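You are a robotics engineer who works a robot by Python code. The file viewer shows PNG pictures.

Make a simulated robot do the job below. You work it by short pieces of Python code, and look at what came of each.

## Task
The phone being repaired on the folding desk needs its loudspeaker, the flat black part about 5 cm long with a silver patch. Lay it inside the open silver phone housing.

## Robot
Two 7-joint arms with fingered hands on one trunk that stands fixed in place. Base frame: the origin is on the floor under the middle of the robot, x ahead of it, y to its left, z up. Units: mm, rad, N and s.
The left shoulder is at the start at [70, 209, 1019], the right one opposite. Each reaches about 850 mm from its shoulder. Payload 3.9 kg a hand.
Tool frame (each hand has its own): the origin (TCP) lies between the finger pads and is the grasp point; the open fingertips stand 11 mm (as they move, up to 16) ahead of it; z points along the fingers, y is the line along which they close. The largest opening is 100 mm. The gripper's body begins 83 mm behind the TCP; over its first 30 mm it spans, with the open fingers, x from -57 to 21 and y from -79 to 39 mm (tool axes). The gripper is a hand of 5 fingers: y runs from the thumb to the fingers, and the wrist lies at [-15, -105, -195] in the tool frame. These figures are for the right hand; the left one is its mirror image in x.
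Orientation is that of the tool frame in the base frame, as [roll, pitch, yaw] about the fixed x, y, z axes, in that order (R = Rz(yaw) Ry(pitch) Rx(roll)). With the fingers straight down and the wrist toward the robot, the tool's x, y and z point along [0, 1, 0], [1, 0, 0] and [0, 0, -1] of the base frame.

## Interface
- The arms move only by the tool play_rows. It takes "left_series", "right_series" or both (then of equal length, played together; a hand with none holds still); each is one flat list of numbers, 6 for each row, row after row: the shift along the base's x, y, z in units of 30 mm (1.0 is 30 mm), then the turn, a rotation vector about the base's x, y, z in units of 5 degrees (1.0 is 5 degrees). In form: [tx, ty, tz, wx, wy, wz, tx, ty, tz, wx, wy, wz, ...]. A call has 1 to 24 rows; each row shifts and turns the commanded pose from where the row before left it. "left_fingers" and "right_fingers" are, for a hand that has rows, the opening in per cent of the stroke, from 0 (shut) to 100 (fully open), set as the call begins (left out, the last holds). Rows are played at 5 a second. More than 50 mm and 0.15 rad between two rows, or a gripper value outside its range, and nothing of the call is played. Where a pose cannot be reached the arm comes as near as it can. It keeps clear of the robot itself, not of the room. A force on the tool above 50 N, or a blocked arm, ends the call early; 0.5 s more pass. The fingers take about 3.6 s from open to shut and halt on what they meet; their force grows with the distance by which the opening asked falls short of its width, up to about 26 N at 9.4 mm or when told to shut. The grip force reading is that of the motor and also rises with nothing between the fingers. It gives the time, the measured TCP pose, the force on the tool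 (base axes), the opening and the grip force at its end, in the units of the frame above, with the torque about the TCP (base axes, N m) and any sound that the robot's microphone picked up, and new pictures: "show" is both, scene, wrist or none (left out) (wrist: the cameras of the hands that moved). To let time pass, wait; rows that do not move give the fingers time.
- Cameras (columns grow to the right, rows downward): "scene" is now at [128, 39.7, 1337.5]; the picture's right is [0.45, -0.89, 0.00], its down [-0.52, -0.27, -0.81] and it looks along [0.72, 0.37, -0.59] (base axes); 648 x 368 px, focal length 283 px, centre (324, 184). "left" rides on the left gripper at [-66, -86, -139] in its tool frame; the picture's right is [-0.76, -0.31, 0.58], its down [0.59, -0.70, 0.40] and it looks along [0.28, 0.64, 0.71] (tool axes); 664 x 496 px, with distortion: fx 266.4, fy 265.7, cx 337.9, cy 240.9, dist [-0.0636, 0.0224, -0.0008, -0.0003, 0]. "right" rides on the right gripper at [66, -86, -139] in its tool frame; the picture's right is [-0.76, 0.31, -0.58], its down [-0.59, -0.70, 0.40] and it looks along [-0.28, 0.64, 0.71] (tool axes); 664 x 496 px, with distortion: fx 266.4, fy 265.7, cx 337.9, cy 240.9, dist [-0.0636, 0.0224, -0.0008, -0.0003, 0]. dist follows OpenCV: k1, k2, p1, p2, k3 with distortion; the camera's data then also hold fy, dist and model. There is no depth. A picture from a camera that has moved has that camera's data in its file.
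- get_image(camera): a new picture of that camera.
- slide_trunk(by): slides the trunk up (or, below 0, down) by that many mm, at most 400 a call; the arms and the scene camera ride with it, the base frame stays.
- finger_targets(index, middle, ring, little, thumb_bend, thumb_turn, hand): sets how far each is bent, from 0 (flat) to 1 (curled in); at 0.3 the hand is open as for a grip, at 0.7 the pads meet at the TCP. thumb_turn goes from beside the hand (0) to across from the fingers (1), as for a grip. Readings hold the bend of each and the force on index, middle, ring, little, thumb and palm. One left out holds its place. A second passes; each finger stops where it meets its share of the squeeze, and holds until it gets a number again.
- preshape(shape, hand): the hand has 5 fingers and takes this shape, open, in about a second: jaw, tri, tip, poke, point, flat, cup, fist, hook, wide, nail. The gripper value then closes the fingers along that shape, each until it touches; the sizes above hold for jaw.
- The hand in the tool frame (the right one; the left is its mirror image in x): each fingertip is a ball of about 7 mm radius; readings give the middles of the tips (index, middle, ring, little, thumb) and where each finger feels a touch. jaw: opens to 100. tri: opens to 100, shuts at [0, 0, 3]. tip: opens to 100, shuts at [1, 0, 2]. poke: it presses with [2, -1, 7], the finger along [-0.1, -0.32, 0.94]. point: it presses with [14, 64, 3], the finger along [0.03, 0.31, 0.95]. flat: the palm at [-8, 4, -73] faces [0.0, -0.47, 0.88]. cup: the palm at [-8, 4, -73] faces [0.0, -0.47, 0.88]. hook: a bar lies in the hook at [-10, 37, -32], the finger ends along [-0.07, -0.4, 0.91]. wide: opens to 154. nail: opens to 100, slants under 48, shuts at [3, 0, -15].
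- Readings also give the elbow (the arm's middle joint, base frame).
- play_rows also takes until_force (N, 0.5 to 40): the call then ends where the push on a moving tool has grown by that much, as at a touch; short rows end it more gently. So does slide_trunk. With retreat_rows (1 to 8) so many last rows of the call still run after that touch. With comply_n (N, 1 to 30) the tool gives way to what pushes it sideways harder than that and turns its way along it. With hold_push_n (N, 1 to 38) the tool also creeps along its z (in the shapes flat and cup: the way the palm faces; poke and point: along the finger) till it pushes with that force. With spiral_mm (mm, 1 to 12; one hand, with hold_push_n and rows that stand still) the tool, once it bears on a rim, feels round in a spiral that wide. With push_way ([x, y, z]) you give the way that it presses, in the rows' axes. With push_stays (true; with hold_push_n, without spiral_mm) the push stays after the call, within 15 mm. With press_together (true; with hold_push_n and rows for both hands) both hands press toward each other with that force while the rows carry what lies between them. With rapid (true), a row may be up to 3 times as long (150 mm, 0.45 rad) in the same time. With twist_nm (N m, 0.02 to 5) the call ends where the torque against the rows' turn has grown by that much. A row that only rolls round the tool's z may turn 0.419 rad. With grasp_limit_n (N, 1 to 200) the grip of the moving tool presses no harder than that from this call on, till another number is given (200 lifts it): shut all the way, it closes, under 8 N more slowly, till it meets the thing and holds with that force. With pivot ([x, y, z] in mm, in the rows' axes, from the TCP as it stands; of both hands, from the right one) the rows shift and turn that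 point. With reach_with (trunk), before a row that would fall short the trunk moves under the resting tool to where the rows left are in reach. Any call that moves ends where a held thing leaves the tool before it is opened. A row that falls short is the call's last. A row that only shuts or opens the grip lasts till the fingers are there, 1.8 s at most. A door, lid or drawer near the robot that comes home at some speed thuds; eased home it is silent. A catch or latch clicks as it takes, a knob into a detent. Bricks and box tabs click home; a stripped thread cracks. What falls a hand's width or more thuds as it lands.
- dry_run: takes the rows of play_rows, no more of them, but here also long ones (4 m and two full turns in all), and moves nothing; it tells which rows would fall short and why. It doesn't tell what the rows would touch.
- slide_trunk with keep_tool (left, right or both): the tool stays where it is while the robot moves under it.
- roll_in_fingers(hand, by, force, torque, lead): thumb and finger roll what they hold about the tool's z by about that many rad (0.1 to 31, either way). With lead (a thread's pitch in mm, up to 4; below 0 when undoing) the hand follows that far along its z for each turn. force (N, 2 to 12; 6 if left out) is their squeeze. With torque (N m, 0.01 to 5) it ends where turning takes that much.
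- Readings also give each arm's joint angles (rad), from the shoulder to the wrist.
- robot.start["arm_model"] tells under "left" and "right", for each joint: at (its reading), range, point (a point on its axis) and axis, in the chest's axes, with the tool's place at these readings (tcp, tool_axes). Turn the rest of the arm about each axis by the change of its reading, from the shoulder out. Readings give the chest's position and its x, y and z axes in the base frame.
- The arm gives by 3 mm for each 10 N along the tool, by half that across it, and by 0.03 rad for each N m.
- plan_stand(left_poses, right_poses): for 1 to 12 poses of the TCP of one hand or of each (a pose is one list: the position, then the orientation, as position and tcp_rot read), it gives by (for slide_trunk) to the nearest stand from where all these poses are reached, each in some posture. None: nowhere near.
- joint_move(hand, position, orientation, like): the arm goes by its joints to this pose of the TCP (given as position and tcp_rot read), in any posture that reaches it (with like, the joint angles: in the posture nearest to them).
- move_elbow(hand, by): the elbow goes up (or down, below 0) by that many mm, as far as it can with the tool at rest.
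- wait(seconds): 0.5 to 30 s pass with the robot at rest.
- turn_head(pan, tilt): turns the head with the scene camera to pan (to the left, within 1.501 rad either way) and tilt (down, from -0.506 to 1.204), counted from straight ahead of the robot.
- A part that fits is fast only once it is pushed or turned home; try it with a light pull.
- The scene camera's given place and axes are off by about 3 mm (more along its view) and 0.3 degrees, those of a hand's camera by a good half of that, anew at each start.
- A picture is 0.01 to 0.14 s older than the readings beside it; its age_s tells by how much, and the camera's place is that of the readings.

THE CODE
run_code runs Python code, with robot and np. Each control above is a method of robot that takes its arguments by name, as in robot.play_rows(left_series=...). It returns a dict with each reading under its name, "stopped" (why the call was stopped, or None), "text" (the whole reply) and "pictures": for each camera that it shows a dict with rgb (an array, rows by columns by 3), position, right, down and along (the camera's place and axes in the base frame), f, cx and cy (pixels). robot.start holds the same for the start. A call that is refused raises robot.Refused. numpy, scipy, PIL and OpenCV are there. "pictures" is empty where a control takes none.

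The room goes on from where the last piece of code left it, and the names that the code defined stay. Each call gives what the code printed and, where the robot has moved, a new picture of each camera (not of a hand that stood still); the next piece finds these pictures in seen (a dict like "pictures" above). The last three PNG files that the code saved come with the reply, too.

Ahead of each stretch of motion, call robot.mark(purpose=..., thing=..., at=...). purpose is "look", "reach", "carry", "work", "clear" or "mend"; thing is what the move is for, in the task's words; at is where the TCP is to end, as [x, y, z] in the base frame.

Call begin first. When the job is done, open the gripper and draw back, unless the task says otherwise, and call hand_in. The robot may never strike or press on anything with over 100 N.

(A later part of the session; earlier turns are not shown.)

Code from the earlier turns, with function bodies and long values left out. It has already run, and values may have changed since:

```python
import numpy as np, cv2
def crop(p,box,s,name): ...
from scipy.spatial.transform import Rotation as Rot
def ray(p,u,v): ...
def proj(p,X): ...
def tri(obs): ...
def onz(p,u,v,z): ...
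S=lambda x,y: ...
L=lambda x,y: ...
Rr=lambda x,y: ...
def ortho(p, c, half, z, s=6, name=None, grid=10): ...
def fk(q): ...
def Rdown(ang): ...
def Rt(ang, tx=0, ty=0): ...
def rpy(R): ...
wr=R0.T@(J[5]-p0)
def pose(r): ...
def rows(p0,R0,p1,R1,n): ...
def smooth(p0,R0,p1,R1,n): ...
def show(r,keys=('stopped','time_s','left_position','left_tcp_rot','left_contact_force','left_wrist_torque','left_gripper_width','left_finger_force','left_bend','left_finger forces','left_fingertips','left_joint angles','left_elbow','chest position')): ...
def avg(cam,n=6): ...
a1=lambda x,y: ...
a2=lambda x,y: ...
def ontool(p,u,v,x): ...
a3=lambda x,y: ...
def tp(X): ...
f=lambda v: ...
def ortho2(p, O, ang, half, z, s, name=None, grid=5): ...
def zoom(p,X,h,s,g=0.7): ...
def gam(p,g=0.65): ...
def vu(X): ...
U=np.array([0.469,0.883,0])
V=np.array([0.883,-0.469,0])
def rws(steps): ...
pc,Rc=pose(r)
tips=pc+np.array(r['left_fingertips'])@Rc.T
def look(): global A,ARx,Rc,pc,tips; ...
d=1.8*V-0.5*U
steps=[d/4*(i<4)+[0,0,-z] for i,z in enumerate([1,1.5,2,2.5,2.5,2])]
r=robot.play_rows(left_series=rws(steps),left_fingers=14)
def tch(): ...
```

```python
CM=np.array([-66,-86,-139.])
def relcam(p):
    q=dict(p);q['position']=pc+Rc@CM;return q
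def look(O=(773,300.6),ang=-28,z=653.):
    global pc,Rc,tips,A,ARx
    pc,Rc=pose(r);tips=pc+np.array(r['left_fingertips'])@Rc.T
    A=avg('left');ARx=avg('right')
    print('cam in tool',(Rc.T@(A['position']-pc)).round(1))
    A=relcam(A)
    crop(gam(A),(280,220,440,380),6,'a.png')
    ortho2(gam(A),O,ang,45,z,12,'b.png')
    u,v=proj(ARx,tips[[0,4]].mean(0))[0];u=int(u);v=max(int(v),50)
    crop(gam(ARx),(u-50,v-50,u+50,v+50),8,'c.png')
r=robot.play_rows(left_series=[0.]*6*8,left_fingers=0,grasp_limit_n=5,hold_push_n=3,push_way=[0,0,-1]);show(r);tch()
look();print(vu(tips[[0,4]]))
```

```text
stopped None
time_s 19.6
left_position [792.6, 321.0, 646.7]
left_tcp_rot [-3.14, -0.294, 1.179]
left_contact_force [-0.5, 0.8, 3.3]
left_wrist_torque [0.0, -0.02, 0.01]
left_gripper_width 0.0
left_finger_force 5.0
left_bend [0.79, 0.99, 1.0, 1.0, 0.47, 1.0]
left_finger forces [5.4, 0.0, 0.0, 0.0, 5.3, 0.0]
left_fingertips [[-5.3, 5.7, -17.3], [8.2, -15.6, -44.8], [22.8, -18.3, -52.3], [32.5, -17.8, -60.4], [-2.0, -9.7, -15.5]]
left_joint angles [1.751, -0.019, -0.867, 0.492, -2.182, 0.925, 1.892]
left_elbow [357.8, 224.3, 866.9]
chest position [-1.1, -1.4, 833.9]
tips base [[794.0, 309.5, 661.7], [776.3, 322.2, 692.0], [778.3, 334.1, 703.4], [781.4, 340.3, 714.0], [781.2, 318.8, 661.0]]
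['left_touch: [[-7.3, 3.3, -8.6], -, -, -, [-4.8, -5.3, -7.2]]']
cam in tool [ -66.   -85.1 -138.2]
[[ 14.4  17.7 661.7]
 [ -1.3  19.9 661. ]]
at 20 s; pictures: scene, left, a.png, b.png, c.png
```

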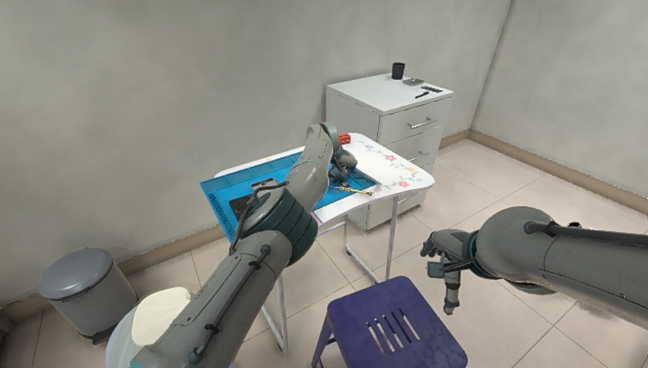

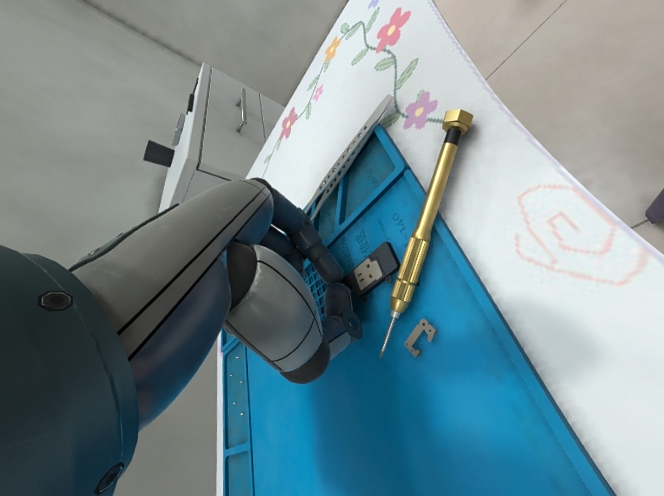

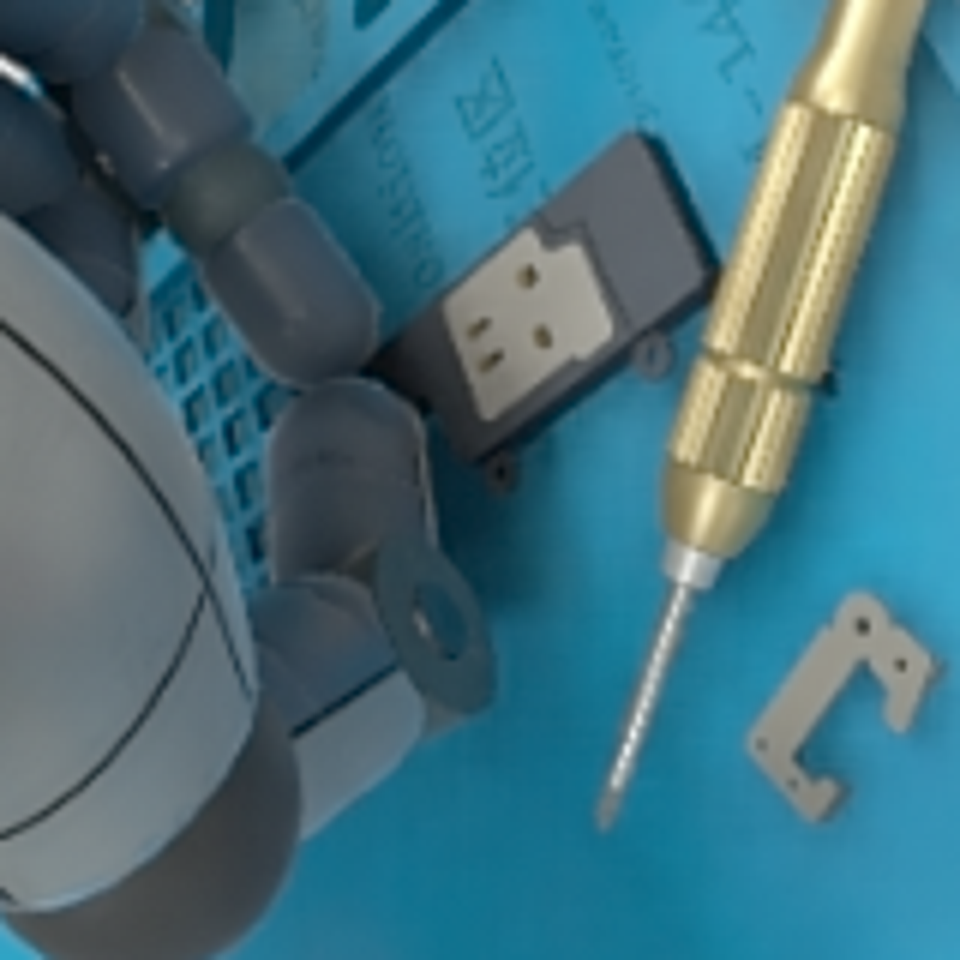

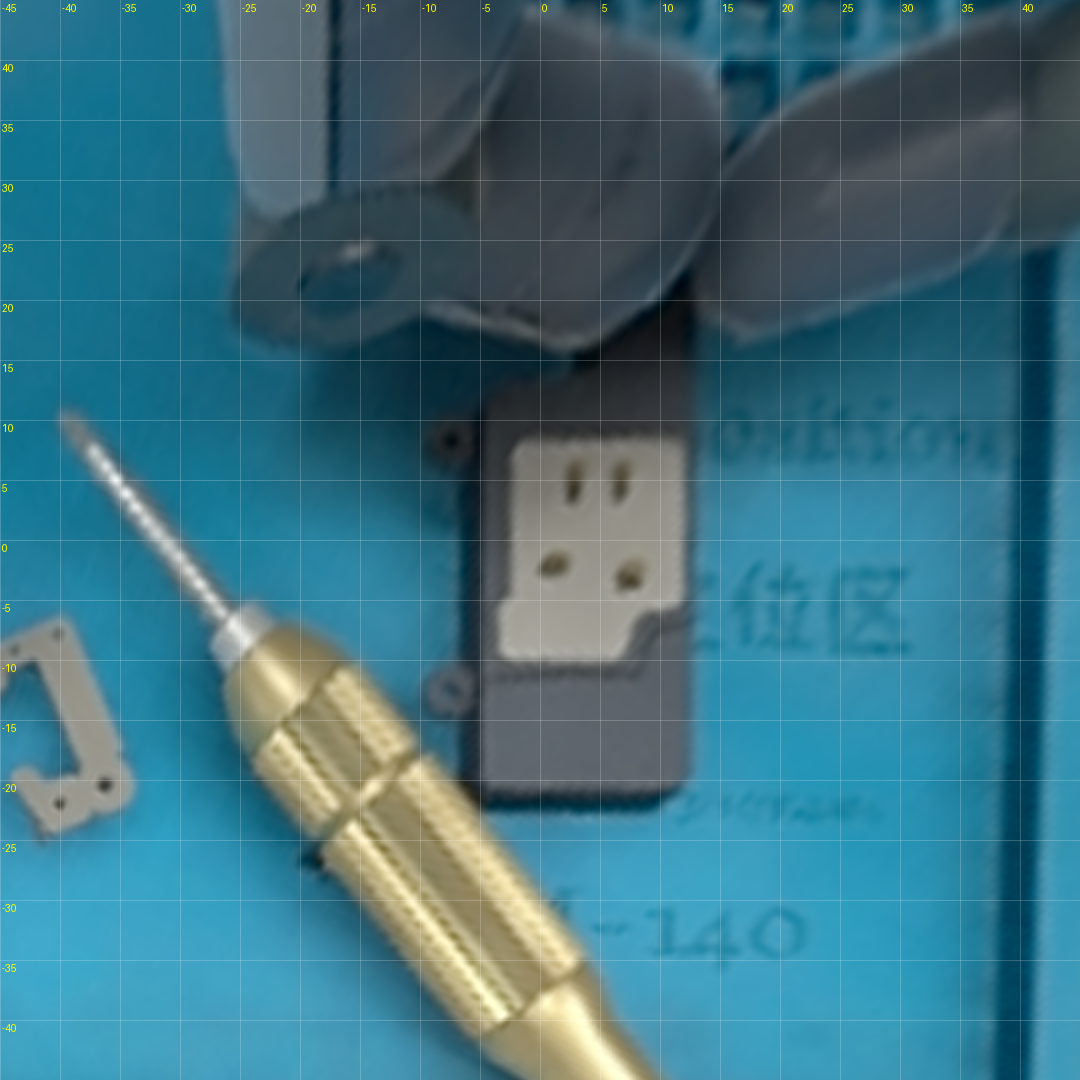

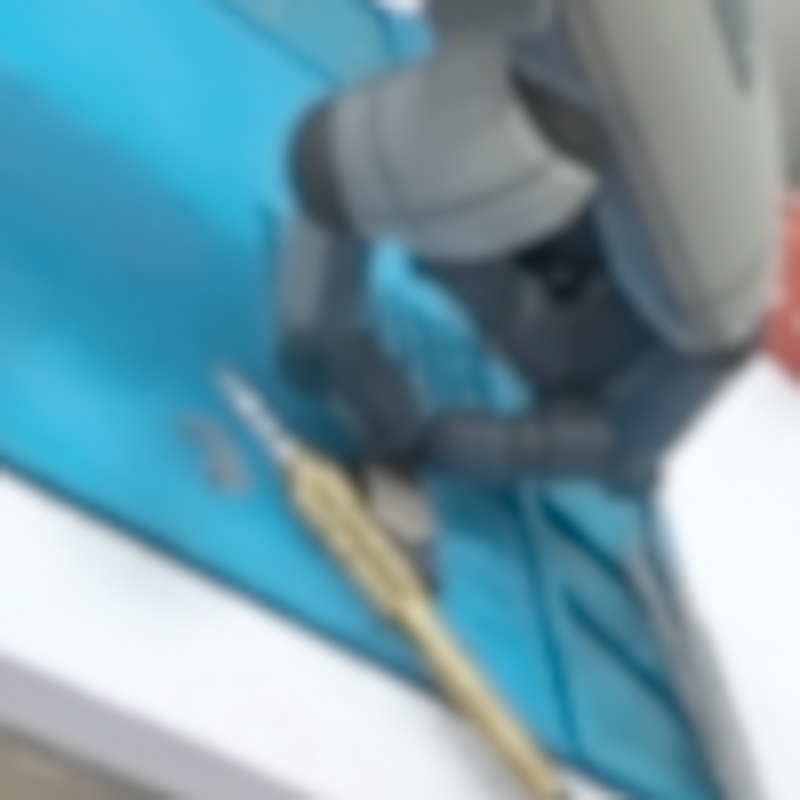

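```python
A8=A
robot.mark(purpose='mend',thing='loudspeaker',at=[766,374,646])
piv=tips[[0,4]].mean(0)-pc
steps=[[0.3,2,0,0,0,0.4],[0.2,3,0,0,0,0.6],[0,4,0,0,0,0.7],[-0.5,4.5,0,0,0,0.7],[-1,4.5,0,0,0,0.6]]
r=robot.play_rows(left_series=rws(steps),hold_push_n=3,push_way=[0,0,-1],pivot=[float(x) for x in piv]);show(r);tch()
look(O=(773,312));print(vu(tips[[0,4]]))
```

```text
stopped None
time_s 21.0
left_position [792.6, 338.4, 647.1]
left_tcp_rot [-3.14, -0.296, 1.235]
left_contact_force [-0.6, -2.1, 2.6]
left_wrist_torque [-0.02, 0.04, 0.02]
left_gripper_width 0.0
left_finger_force 5.3
left_bend [0.79, 1.0, 1.0, 1.0, 0.47, 1.0]
left_finger forces [5.8, 0.0, 0.0, 0.0, 5.1, 0.1]
left_fingertips [[-5.3, 5.7, -17.3], [8.1, -15.8, -45.6], [22.6, -19.5, -52.8], [32.5, -17.8, -60.4], [-2.0, -9.7, -15.5]]
left_joint angles [1.738, 0.003, -0.895, 0.476, -2.189, 0.918, 1.946]
left_elbow [355.0, 231.7, 864.2]
chest position [-1.1, -1.4, 833.9]
tips base [[794.7, 327.0, 662.1], [775.9, 338.3, 693.1], [776.3, 350.7, 704.2], [780.3, 356.9, 714.4], [781.3, 335.5, 661.4]]
['left_touch: [[-6.9, 2.6, -8.9], -, -, -, [-5.1, -5.3, -8.0]]']
cam in tool [ -65.3  -87.  -138.1]
[[  6.8  33.5 662.1]
 [ -9.   34.7 661.4]]
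at 21 s; pictures: scene, left, a.png, b.png, c.png
```

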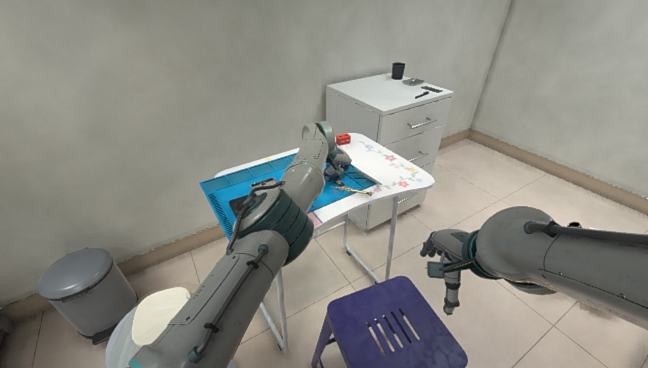

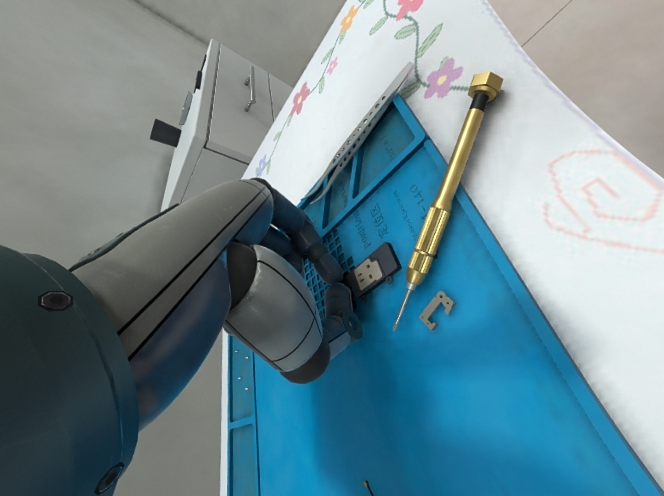

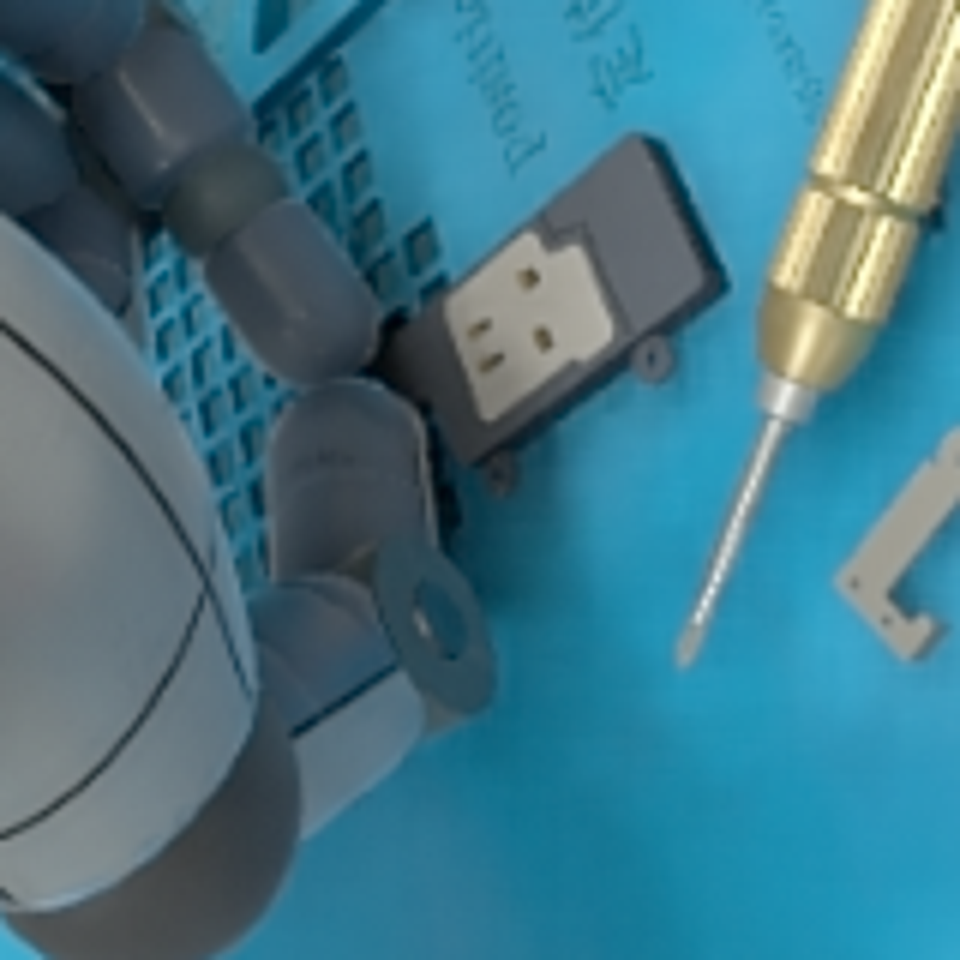

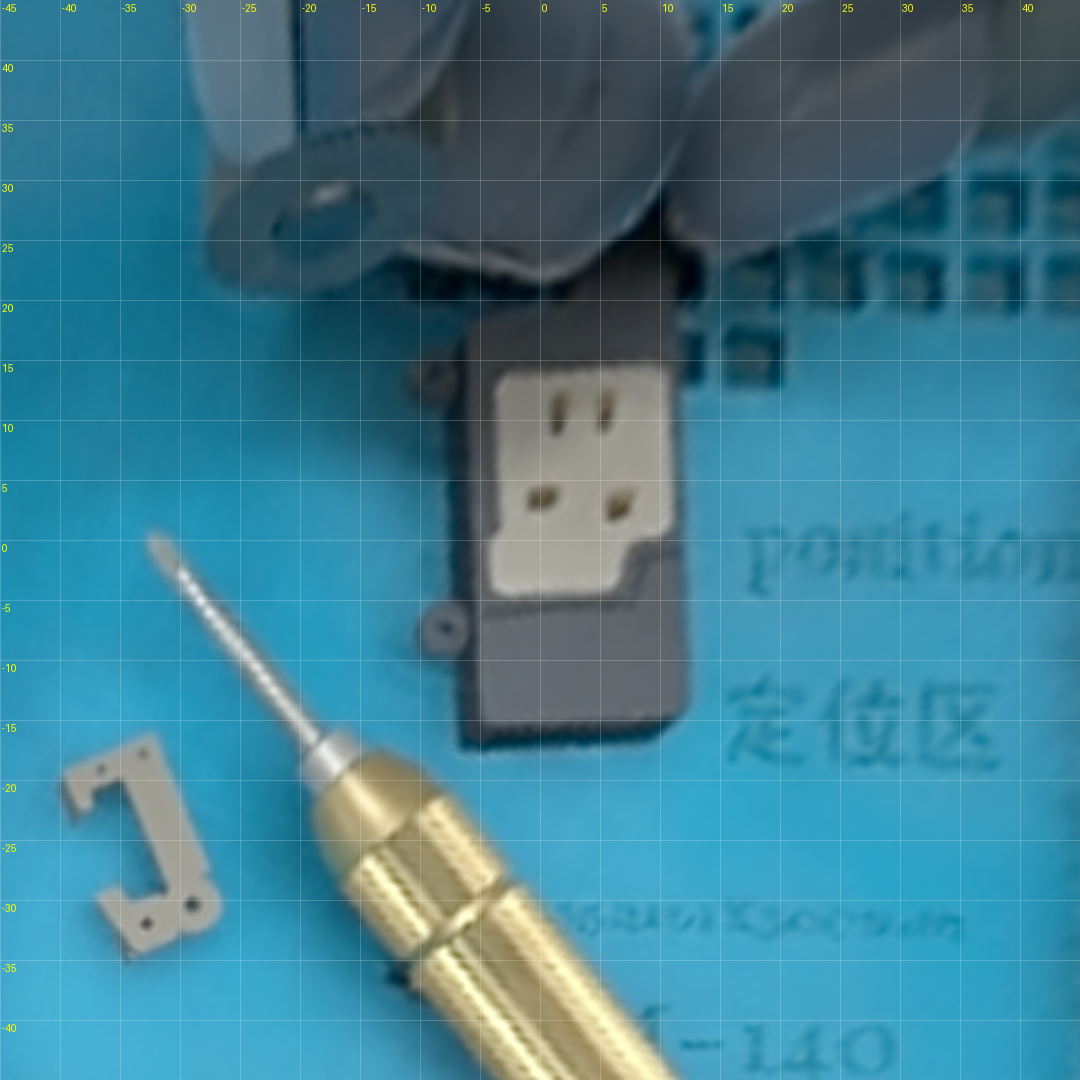

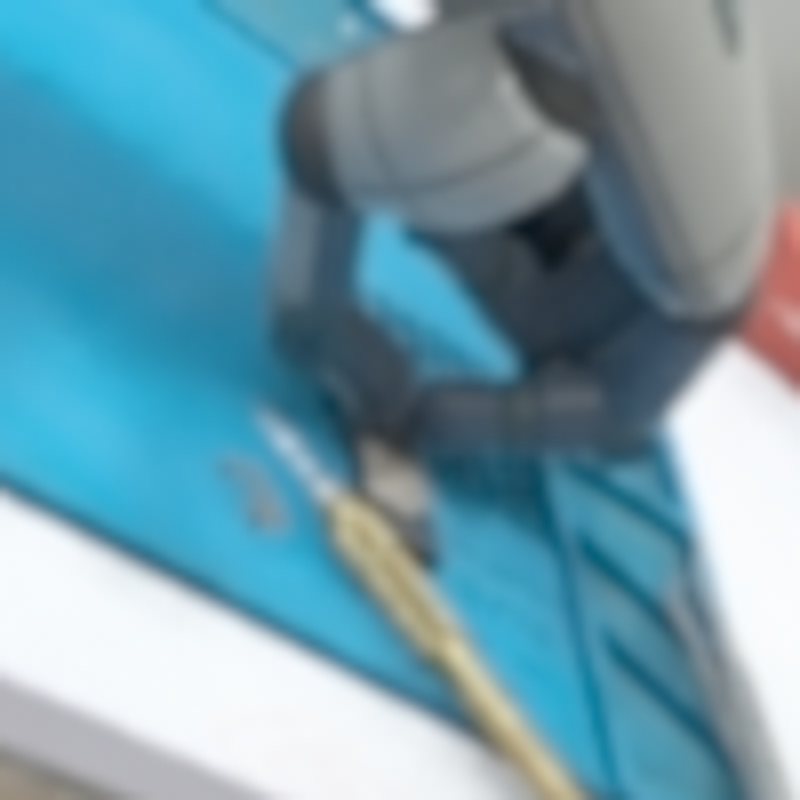

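```python
mid=tips[[0,4]].mean(0);piv=mid-pc
T=np.array([759.5,373]);n=10
t=np.linspace(0,1,n+1);s=0.5*t+0.5*(3*t**2-2*t**3)
ctrl=np.array([781,356.])
B=np.outer((1-s)**2,mid[:2])+np.outer(2*s*(1-s),ctrl)+np.outer(s**2,T)
steps=[[d[0],d[1],0,0,0,9*k] for d,k in zip(np.diff(B,axis=0),np.diff(s))]
r=robot.play_rows(left_series=rws(steps),hold_push_n=3,push_way=[0,0,-1],pivot=[float(x) for x in piv]);show(r);tch()
look(O=(750,356),ang=-16);A10=A
```

```text
stopped None
time_s 23.5
left_position [763.3, 381.0, 646.4]
left_tcp_rot [3.14, -0.298, 1.393]
left_contact_force [1.5, -1.1, 4.4]
left_wrist_torque [-0.05, 0.06, 0.02]
left_gripper_width 0.0
left_finger_force 4.7
left_bend [0.79, 1.0, 1.0, 1.0, 0.47, 1.0]
left_finger forces [7.8, 0.1, 0.0, 0.0, 3.9, 0.1]
left_fingertips [[-5.1, 5.7, -16.4], [8.1, -15.8, -45.6], [22.6, -19.5, -52.8], [32.5, -17.8, -60.4], [-2.0, -9.7, -15.5]]
left_joint angles [1.847, -0.075, -0.888, 0.785, -2.117, 0.812, 1.929]
left_elbow [354.1, 209.0, 893.4]
chest position [-1.0, -1.5, 833.9]
tips base [[767.2, 370.5, 660.6], [746.7, 378.3, 692.3], [745.1, 390.5, 703.5], [748.0, 397.3, 713.7], [752.6, 376.4, 660.6]]
['left_touch: [[-7.0, 2.7, -9.0], -, -, -, [-7.7, -5.5, -8.4]]']
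cam in tool [ -64.7  -86.3 -140.7]
at 24 s; pictures: scene, left, a.png, b.png, c.png
```

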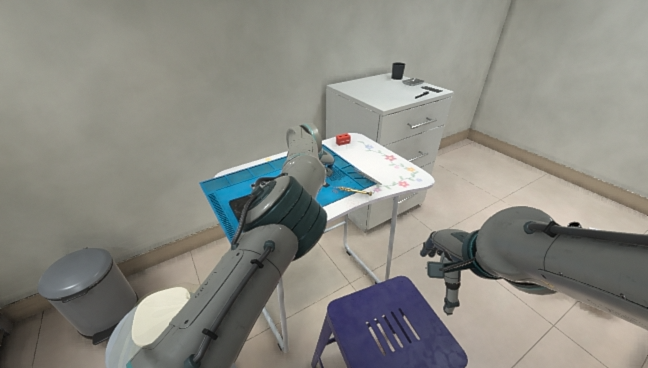

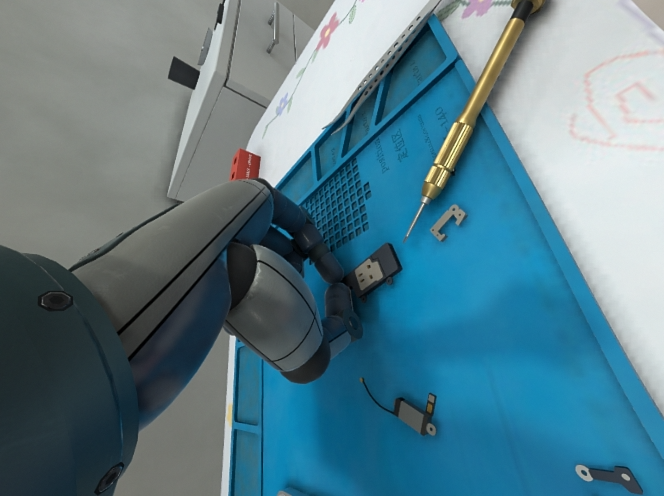

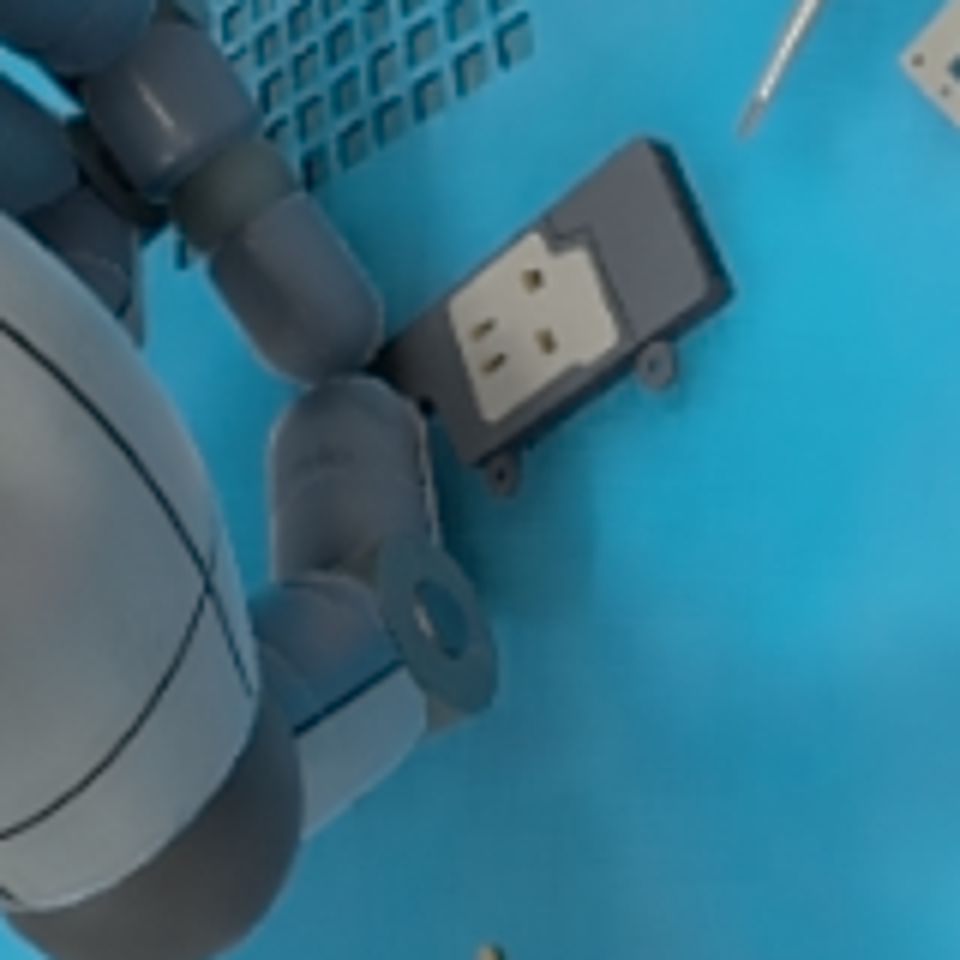

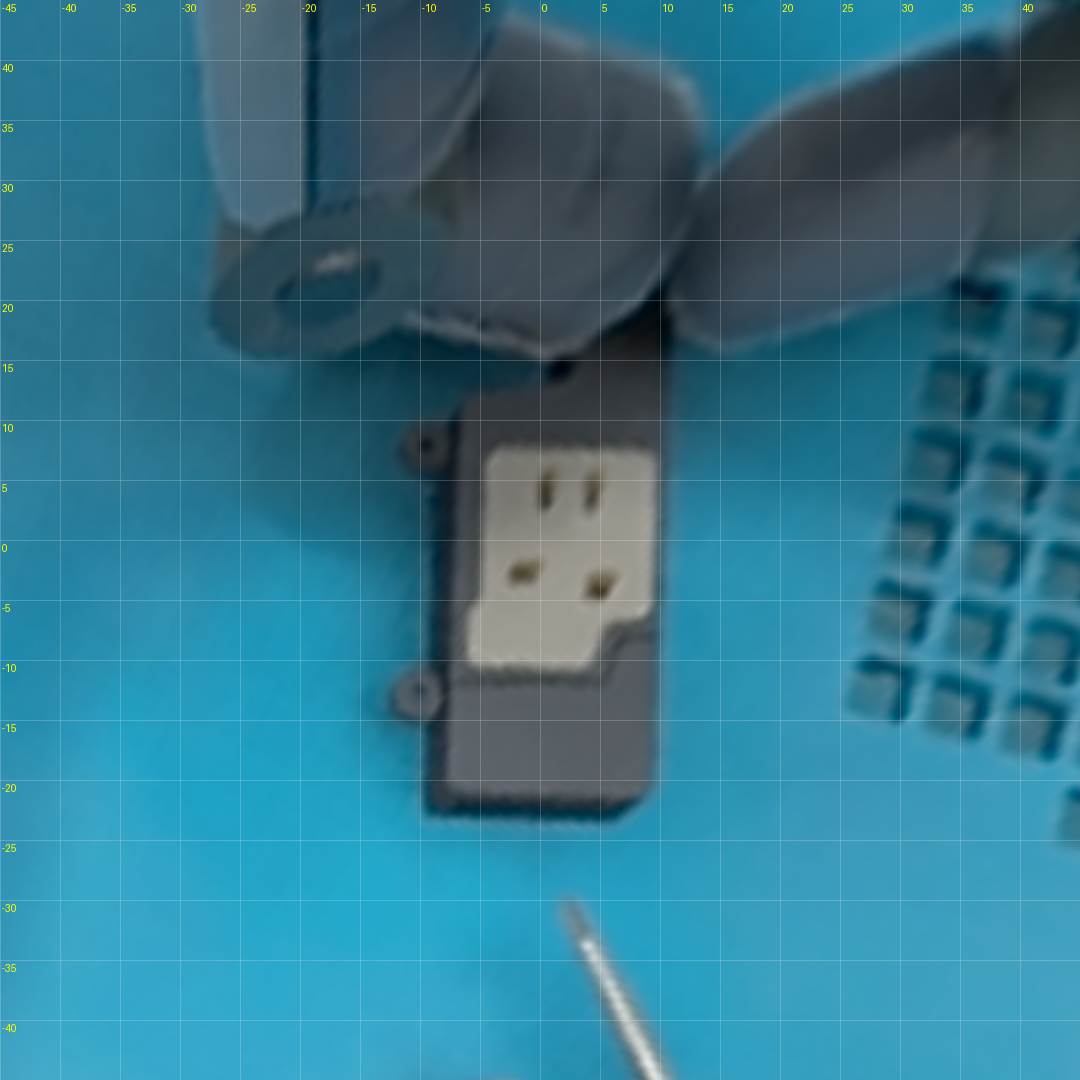

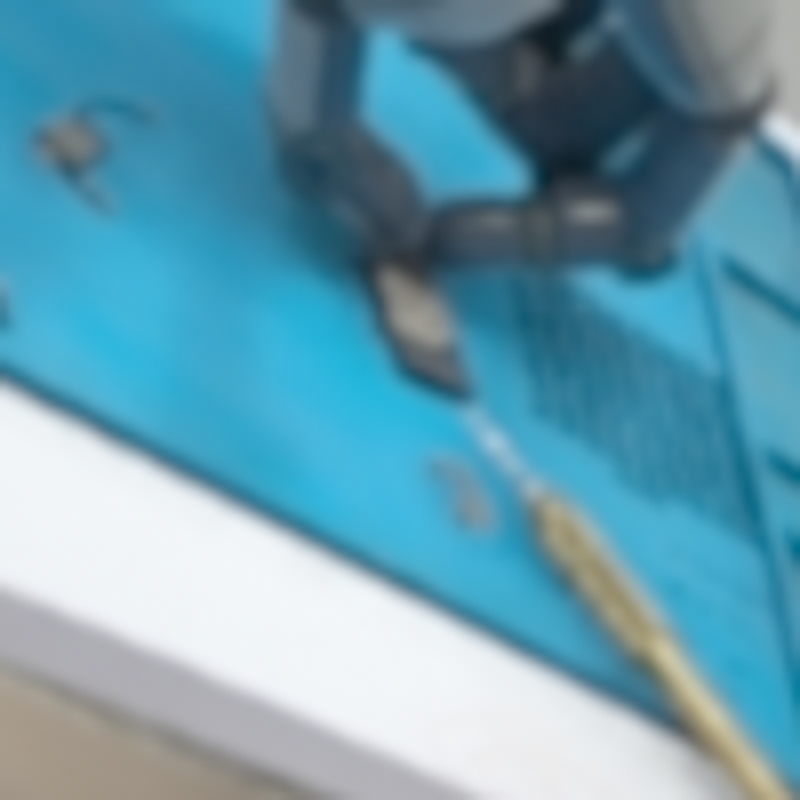

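```python
def uv(ang):
    a=np.radians(ang);return np.array([np.cos(a),np.sin(a),0]),np.array([-np.sin(a),np.cos(a),0])
v_,u_=uv(-16);C=np.array([750,356,0])+1.3*v_-1.5*u_
R1=Rdown(-17.3);o=np.array([-2.5,-0.5,-14.5])
m0=pc+Rc@o;m1=C+[0,0,662.]
def path_rows(Ps,Rs):
    out=[]
    for i in range(1,len(Ps)):
        out+=list((Ps[i]-Ps[i-1])/30)+list(np.degrees(Rot.from_matrix(Rs[i]@Rs[i-1].T).as_rotvec())/5)
    return [float(x) for x in out]
ss=[0,0,0.02,0.1,0.27,0.5,0.73,0.9,0.98,1];hh=[0,0.5,3,6.5,8.5,9,8,6,3,0]
w=Rot.from_matrix(R1@Rc.T).as_rotvec()
Rs=[Rot.from_rotvec(w*s).as_matrix()@Rc for s in ss]
Ps=[m0+(m1-m0)*s+[0,0,h]-R@o for s,h,R in zip(ss,hh,Rs)]
ser=path_rows(Ps,Rs);print(Ps[-1],np.linalg.norm(Ps[-1]+R1@wr-[69.3,207.5,834]))
dr=robot.dry_run(left_series=ser)['text'];print(dr)
if dr.startswith('every'):
    robot.mark(purpose='mend',thing='loudspeaker',at=[float(Ps[-1][0]),float(Ps[-1][1]),643.5])
    r=robot.play_rows(left_series=ser,left_fingers=27);show(r);tch()
    look(O=(750,356),ang=-16)
    print([( (t-[750,356,0])@v_,(t-[750,356,0])@u_) for t in tips[[0,4]]])
```

```text
[752.05700176 356.43799346 647.5       ] 618.2558959119688
every row is in reach
left fingertips at the last pose, as now bent (base frame): [[754.0, 351.0, 662.0], [738.0, 370.0, 692.0], [740.0, 385.0, 699.0], [744.0, 393.0, 706.0], [741.0, 358.0, 661.0]]
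stopped None
time_s 26.4
left_position [750.4, 357.9, 646.5]
left_tcp_rot [-3.139, 0.0, 1.265]
left_contact_force [0.4, 1.3, -0.7]
left_wrist_torque [-0.02, -0.03, 0.0]
left_gripper_width 27.6
left_finger_force 0.0
left_bend [0.7, 0.91, 0.93, 0.96, 0.48, 1.0]
left_finger forces [0.0, 0.1, 0.1, 0.0, 0.0, 0.0]
left_fingertips [[-2.1, 21.1, -12.2], [9.1, -11.5, -32.8], [23.6, -16.2, -40.6], [33.5, -16.0, -48.4], [-2.8, -20.6, -14.6]]
left_joint angles [1.805, 0.105, -0.806, 0.567, -2.142, 1.161, 1.806]
left_elbow [352.5, 260.3, 880.3]
chest position [-0.7, -1.3, 833.9]
tips base [[769.9, 349.5, 658.6], [742.3, 370.0, 679.3], [742.2, 385.3, 687.1], [745.3, 394.6, 694.9], [729.9, 361.4, 661.2]]
[]
cam in tool [ -65.2  -85.8 -139. ]
[(np.float64(20.92917416966401), np.float64(-0.7234508644064016)), (np.float64(-20.768354608892796), np.float64(-0.3166330599142705))]
at 26 s; pictures: scene, left, a.png, b.png, c.png
```

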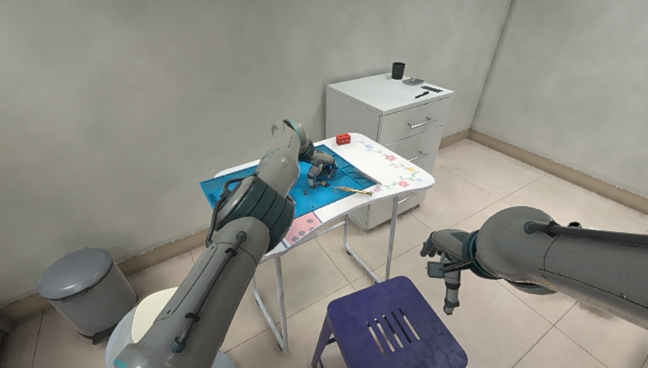

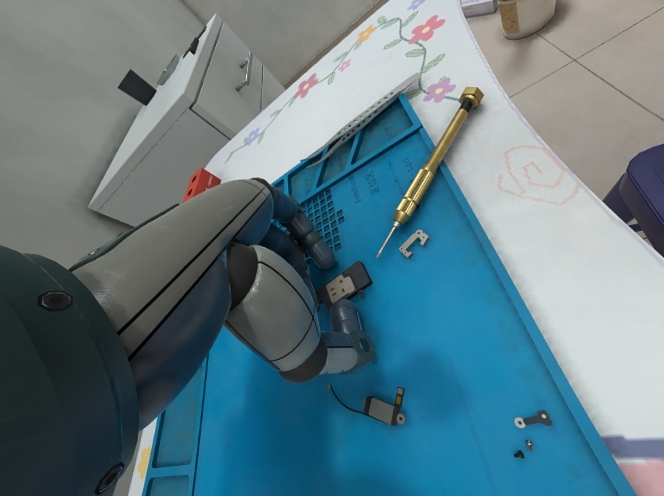

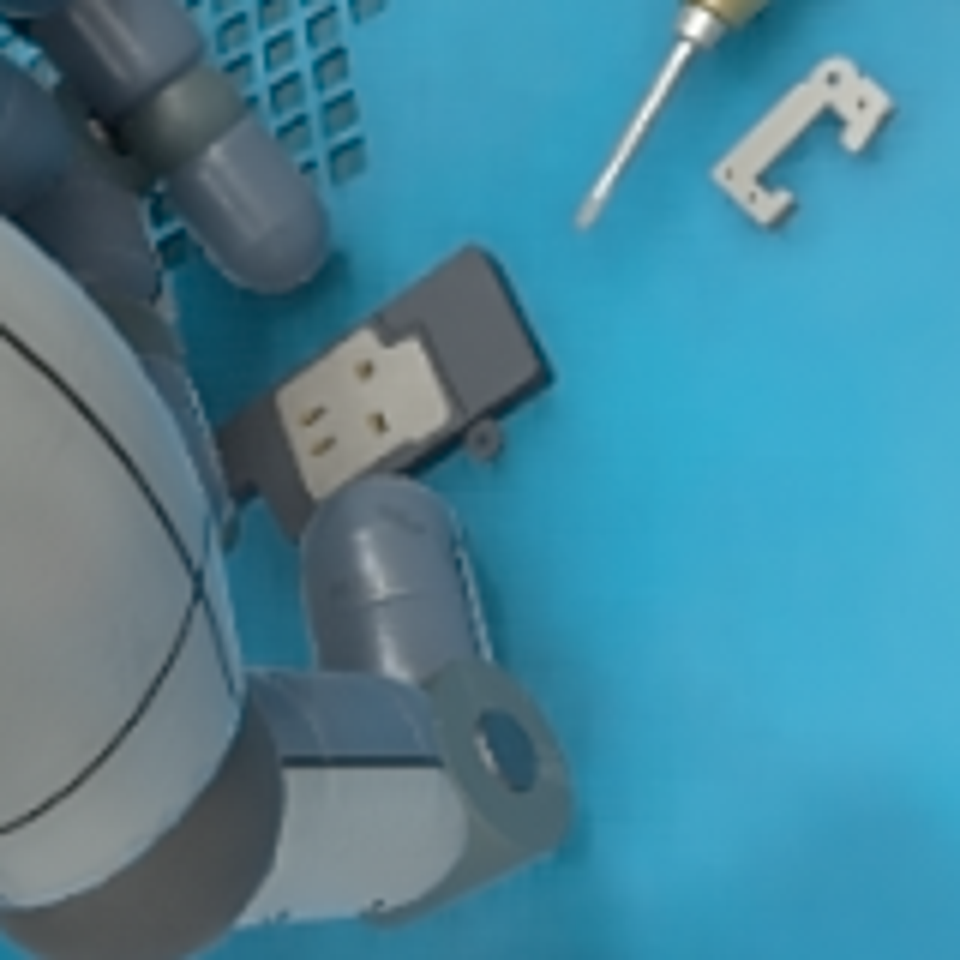

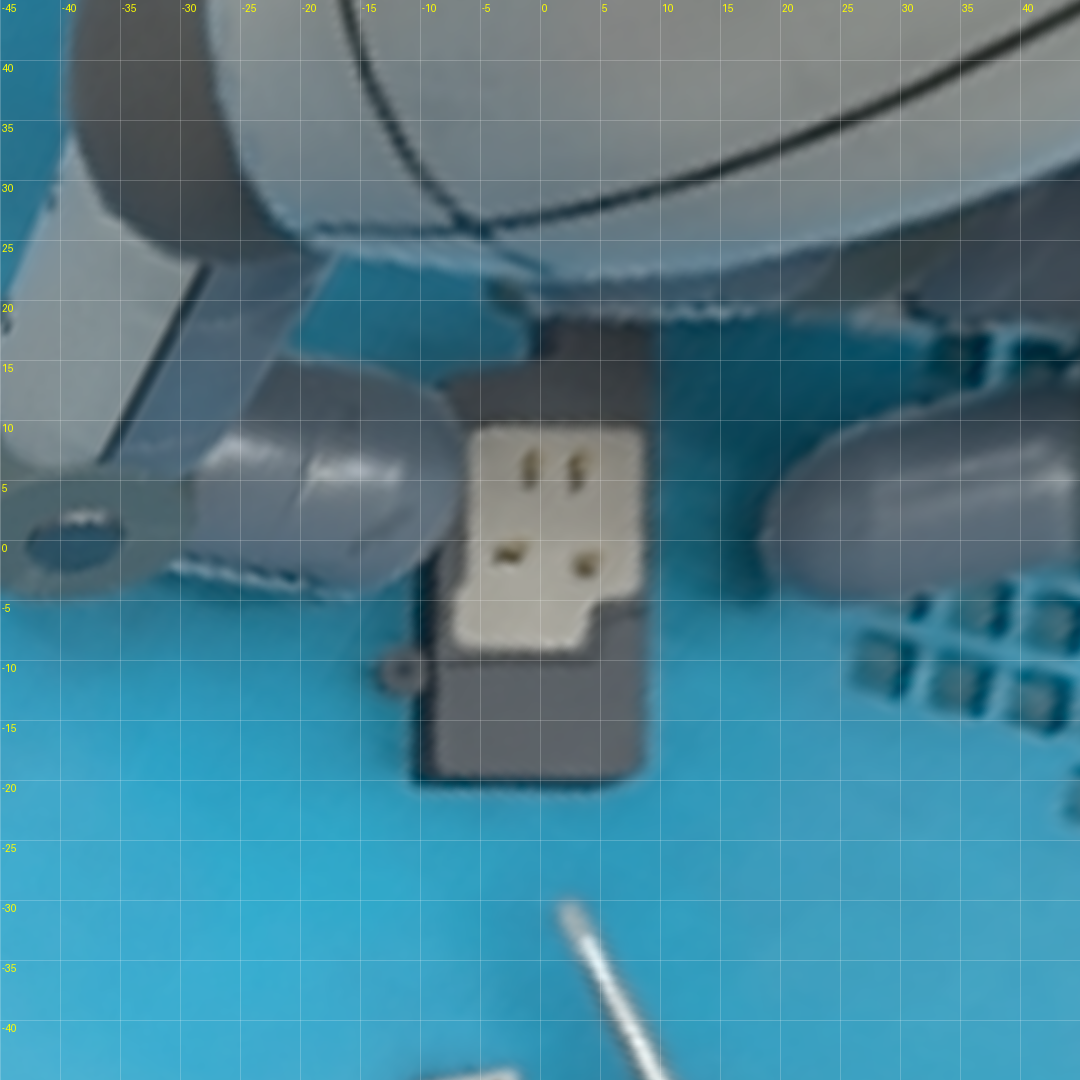

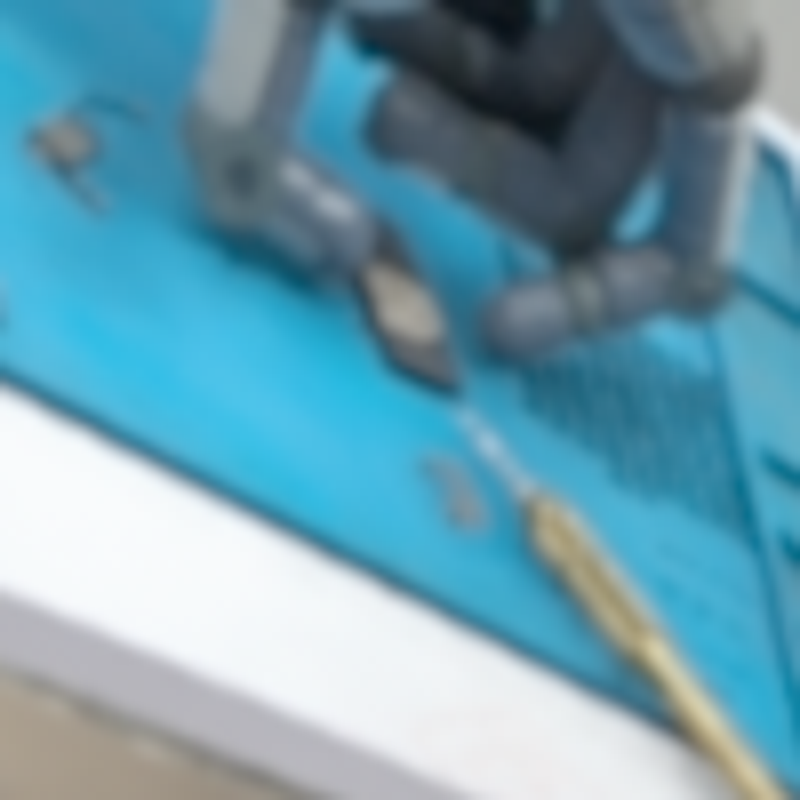

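```python
robot.mark(purpose='reach',thing='loudspeaker',at=[750.4,357.9,644])
r=robot.play_rows(left_series=rws([[0,0,-0.7],[0,0,-0.5],[0,0,0],[0,0,0]]),hold_push_n=3,push_way=[0,0,-1]);show(r);tch()
r=robot.play_rows(left_series=[0.]*6*8,left_fingers=0,grasp_limit_n=5,hold_push_n=3,push_way=[0,0,-1]);show(r);tch()
look(O=(750,356),ang=-16);A11=A
```

```text
stopped None
time_s 27.4
left_position [751.8, 357.6, 642.3]
left_tcp_rot [-3.142, 0.001, 1.265]
left_contact_force [1.4, 0.2, 3.1]
left_wrist_torque [-0.03, -0.03, 0.01]
left_gripper_width 27.8
left_finger_force 0.1
left_bend [0.71, 0.91, 0.93, 0.96, 0.48, 1.0]
left_finger forces [2.7, 0.0, 0.0, 0.1, 0.1, 0.0]
left_fingertips [[-2.4, 20.3, -13.4], [9.1, -11.5, -32.8], [23.6, -16.2, -40.6], [33.5, -16.0, -48.4], [-2.8, -20.6, -14.6]]
left_joint angles [1.799, 0.106, -0.805, 0.564, -2.136, 1.154, 1.806]
left_elbow [349.9, 260.0, 879.6]
chest position [-1.0, -1.3, 833.9]
tips base [[770.4, 349.2, 655.7], [743.6, 369.8, 675.1], [743.5, 385.0, 682.9], [746.6, 394.4, 690.7], [731.3, 361.1, 656.9]]
['left_touch: [[-5.0, 21.6, -5.6], -, -, -, -]']
stopped None
time_s 30.6
left_position [750.4, 356.4, 642.0]
left_tcp_rot [-3.14, 0.001, 1.265]
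left_contact_force [1.3, -0.3, 3.0]
left_wrist_torque [0.01, 0.03, -0.02]
left_gripper_width 10.9
left_finger_force 5.0
left_bend [0.77, 1.0, 1.0, 1.0, 0.47, 1.0]
left_finger forces [7.0, 0.0, 0.1, 0.1, 5.2, 0.0]
left_fingertips [[-4.4, 8.8, -16.4], [7.6, -16.0, -45.5], [22.9, -19.4, -52.9], [32.0, -17.4, -61.3], [-3.4, -17.0, -14.9]]
left_joint angles [1.799, 0.103, -0.805, 0.571, -2.135, 1.154, 1.803]
left_elbow [352.7, 257.8, 876.6]
chest position [-1.0, -1.4, 833.9]
tips base [[757.5, 349.6, 658.4], [737.5, 368.5, 687.5], [738.9, 384.1, 694.9], [743.6, 392.2, 703.3], [733.2, 358.3, 656.9]]
['left_touch: [[-1.4, 7.5, -10.5], -, -, -, [0.0, -10.8, -7.6]]']
cam in tool [ -65.7  -85.3 -138.7]
at 31 s; pictures: scene, left, a.png, b.png, c.png
```

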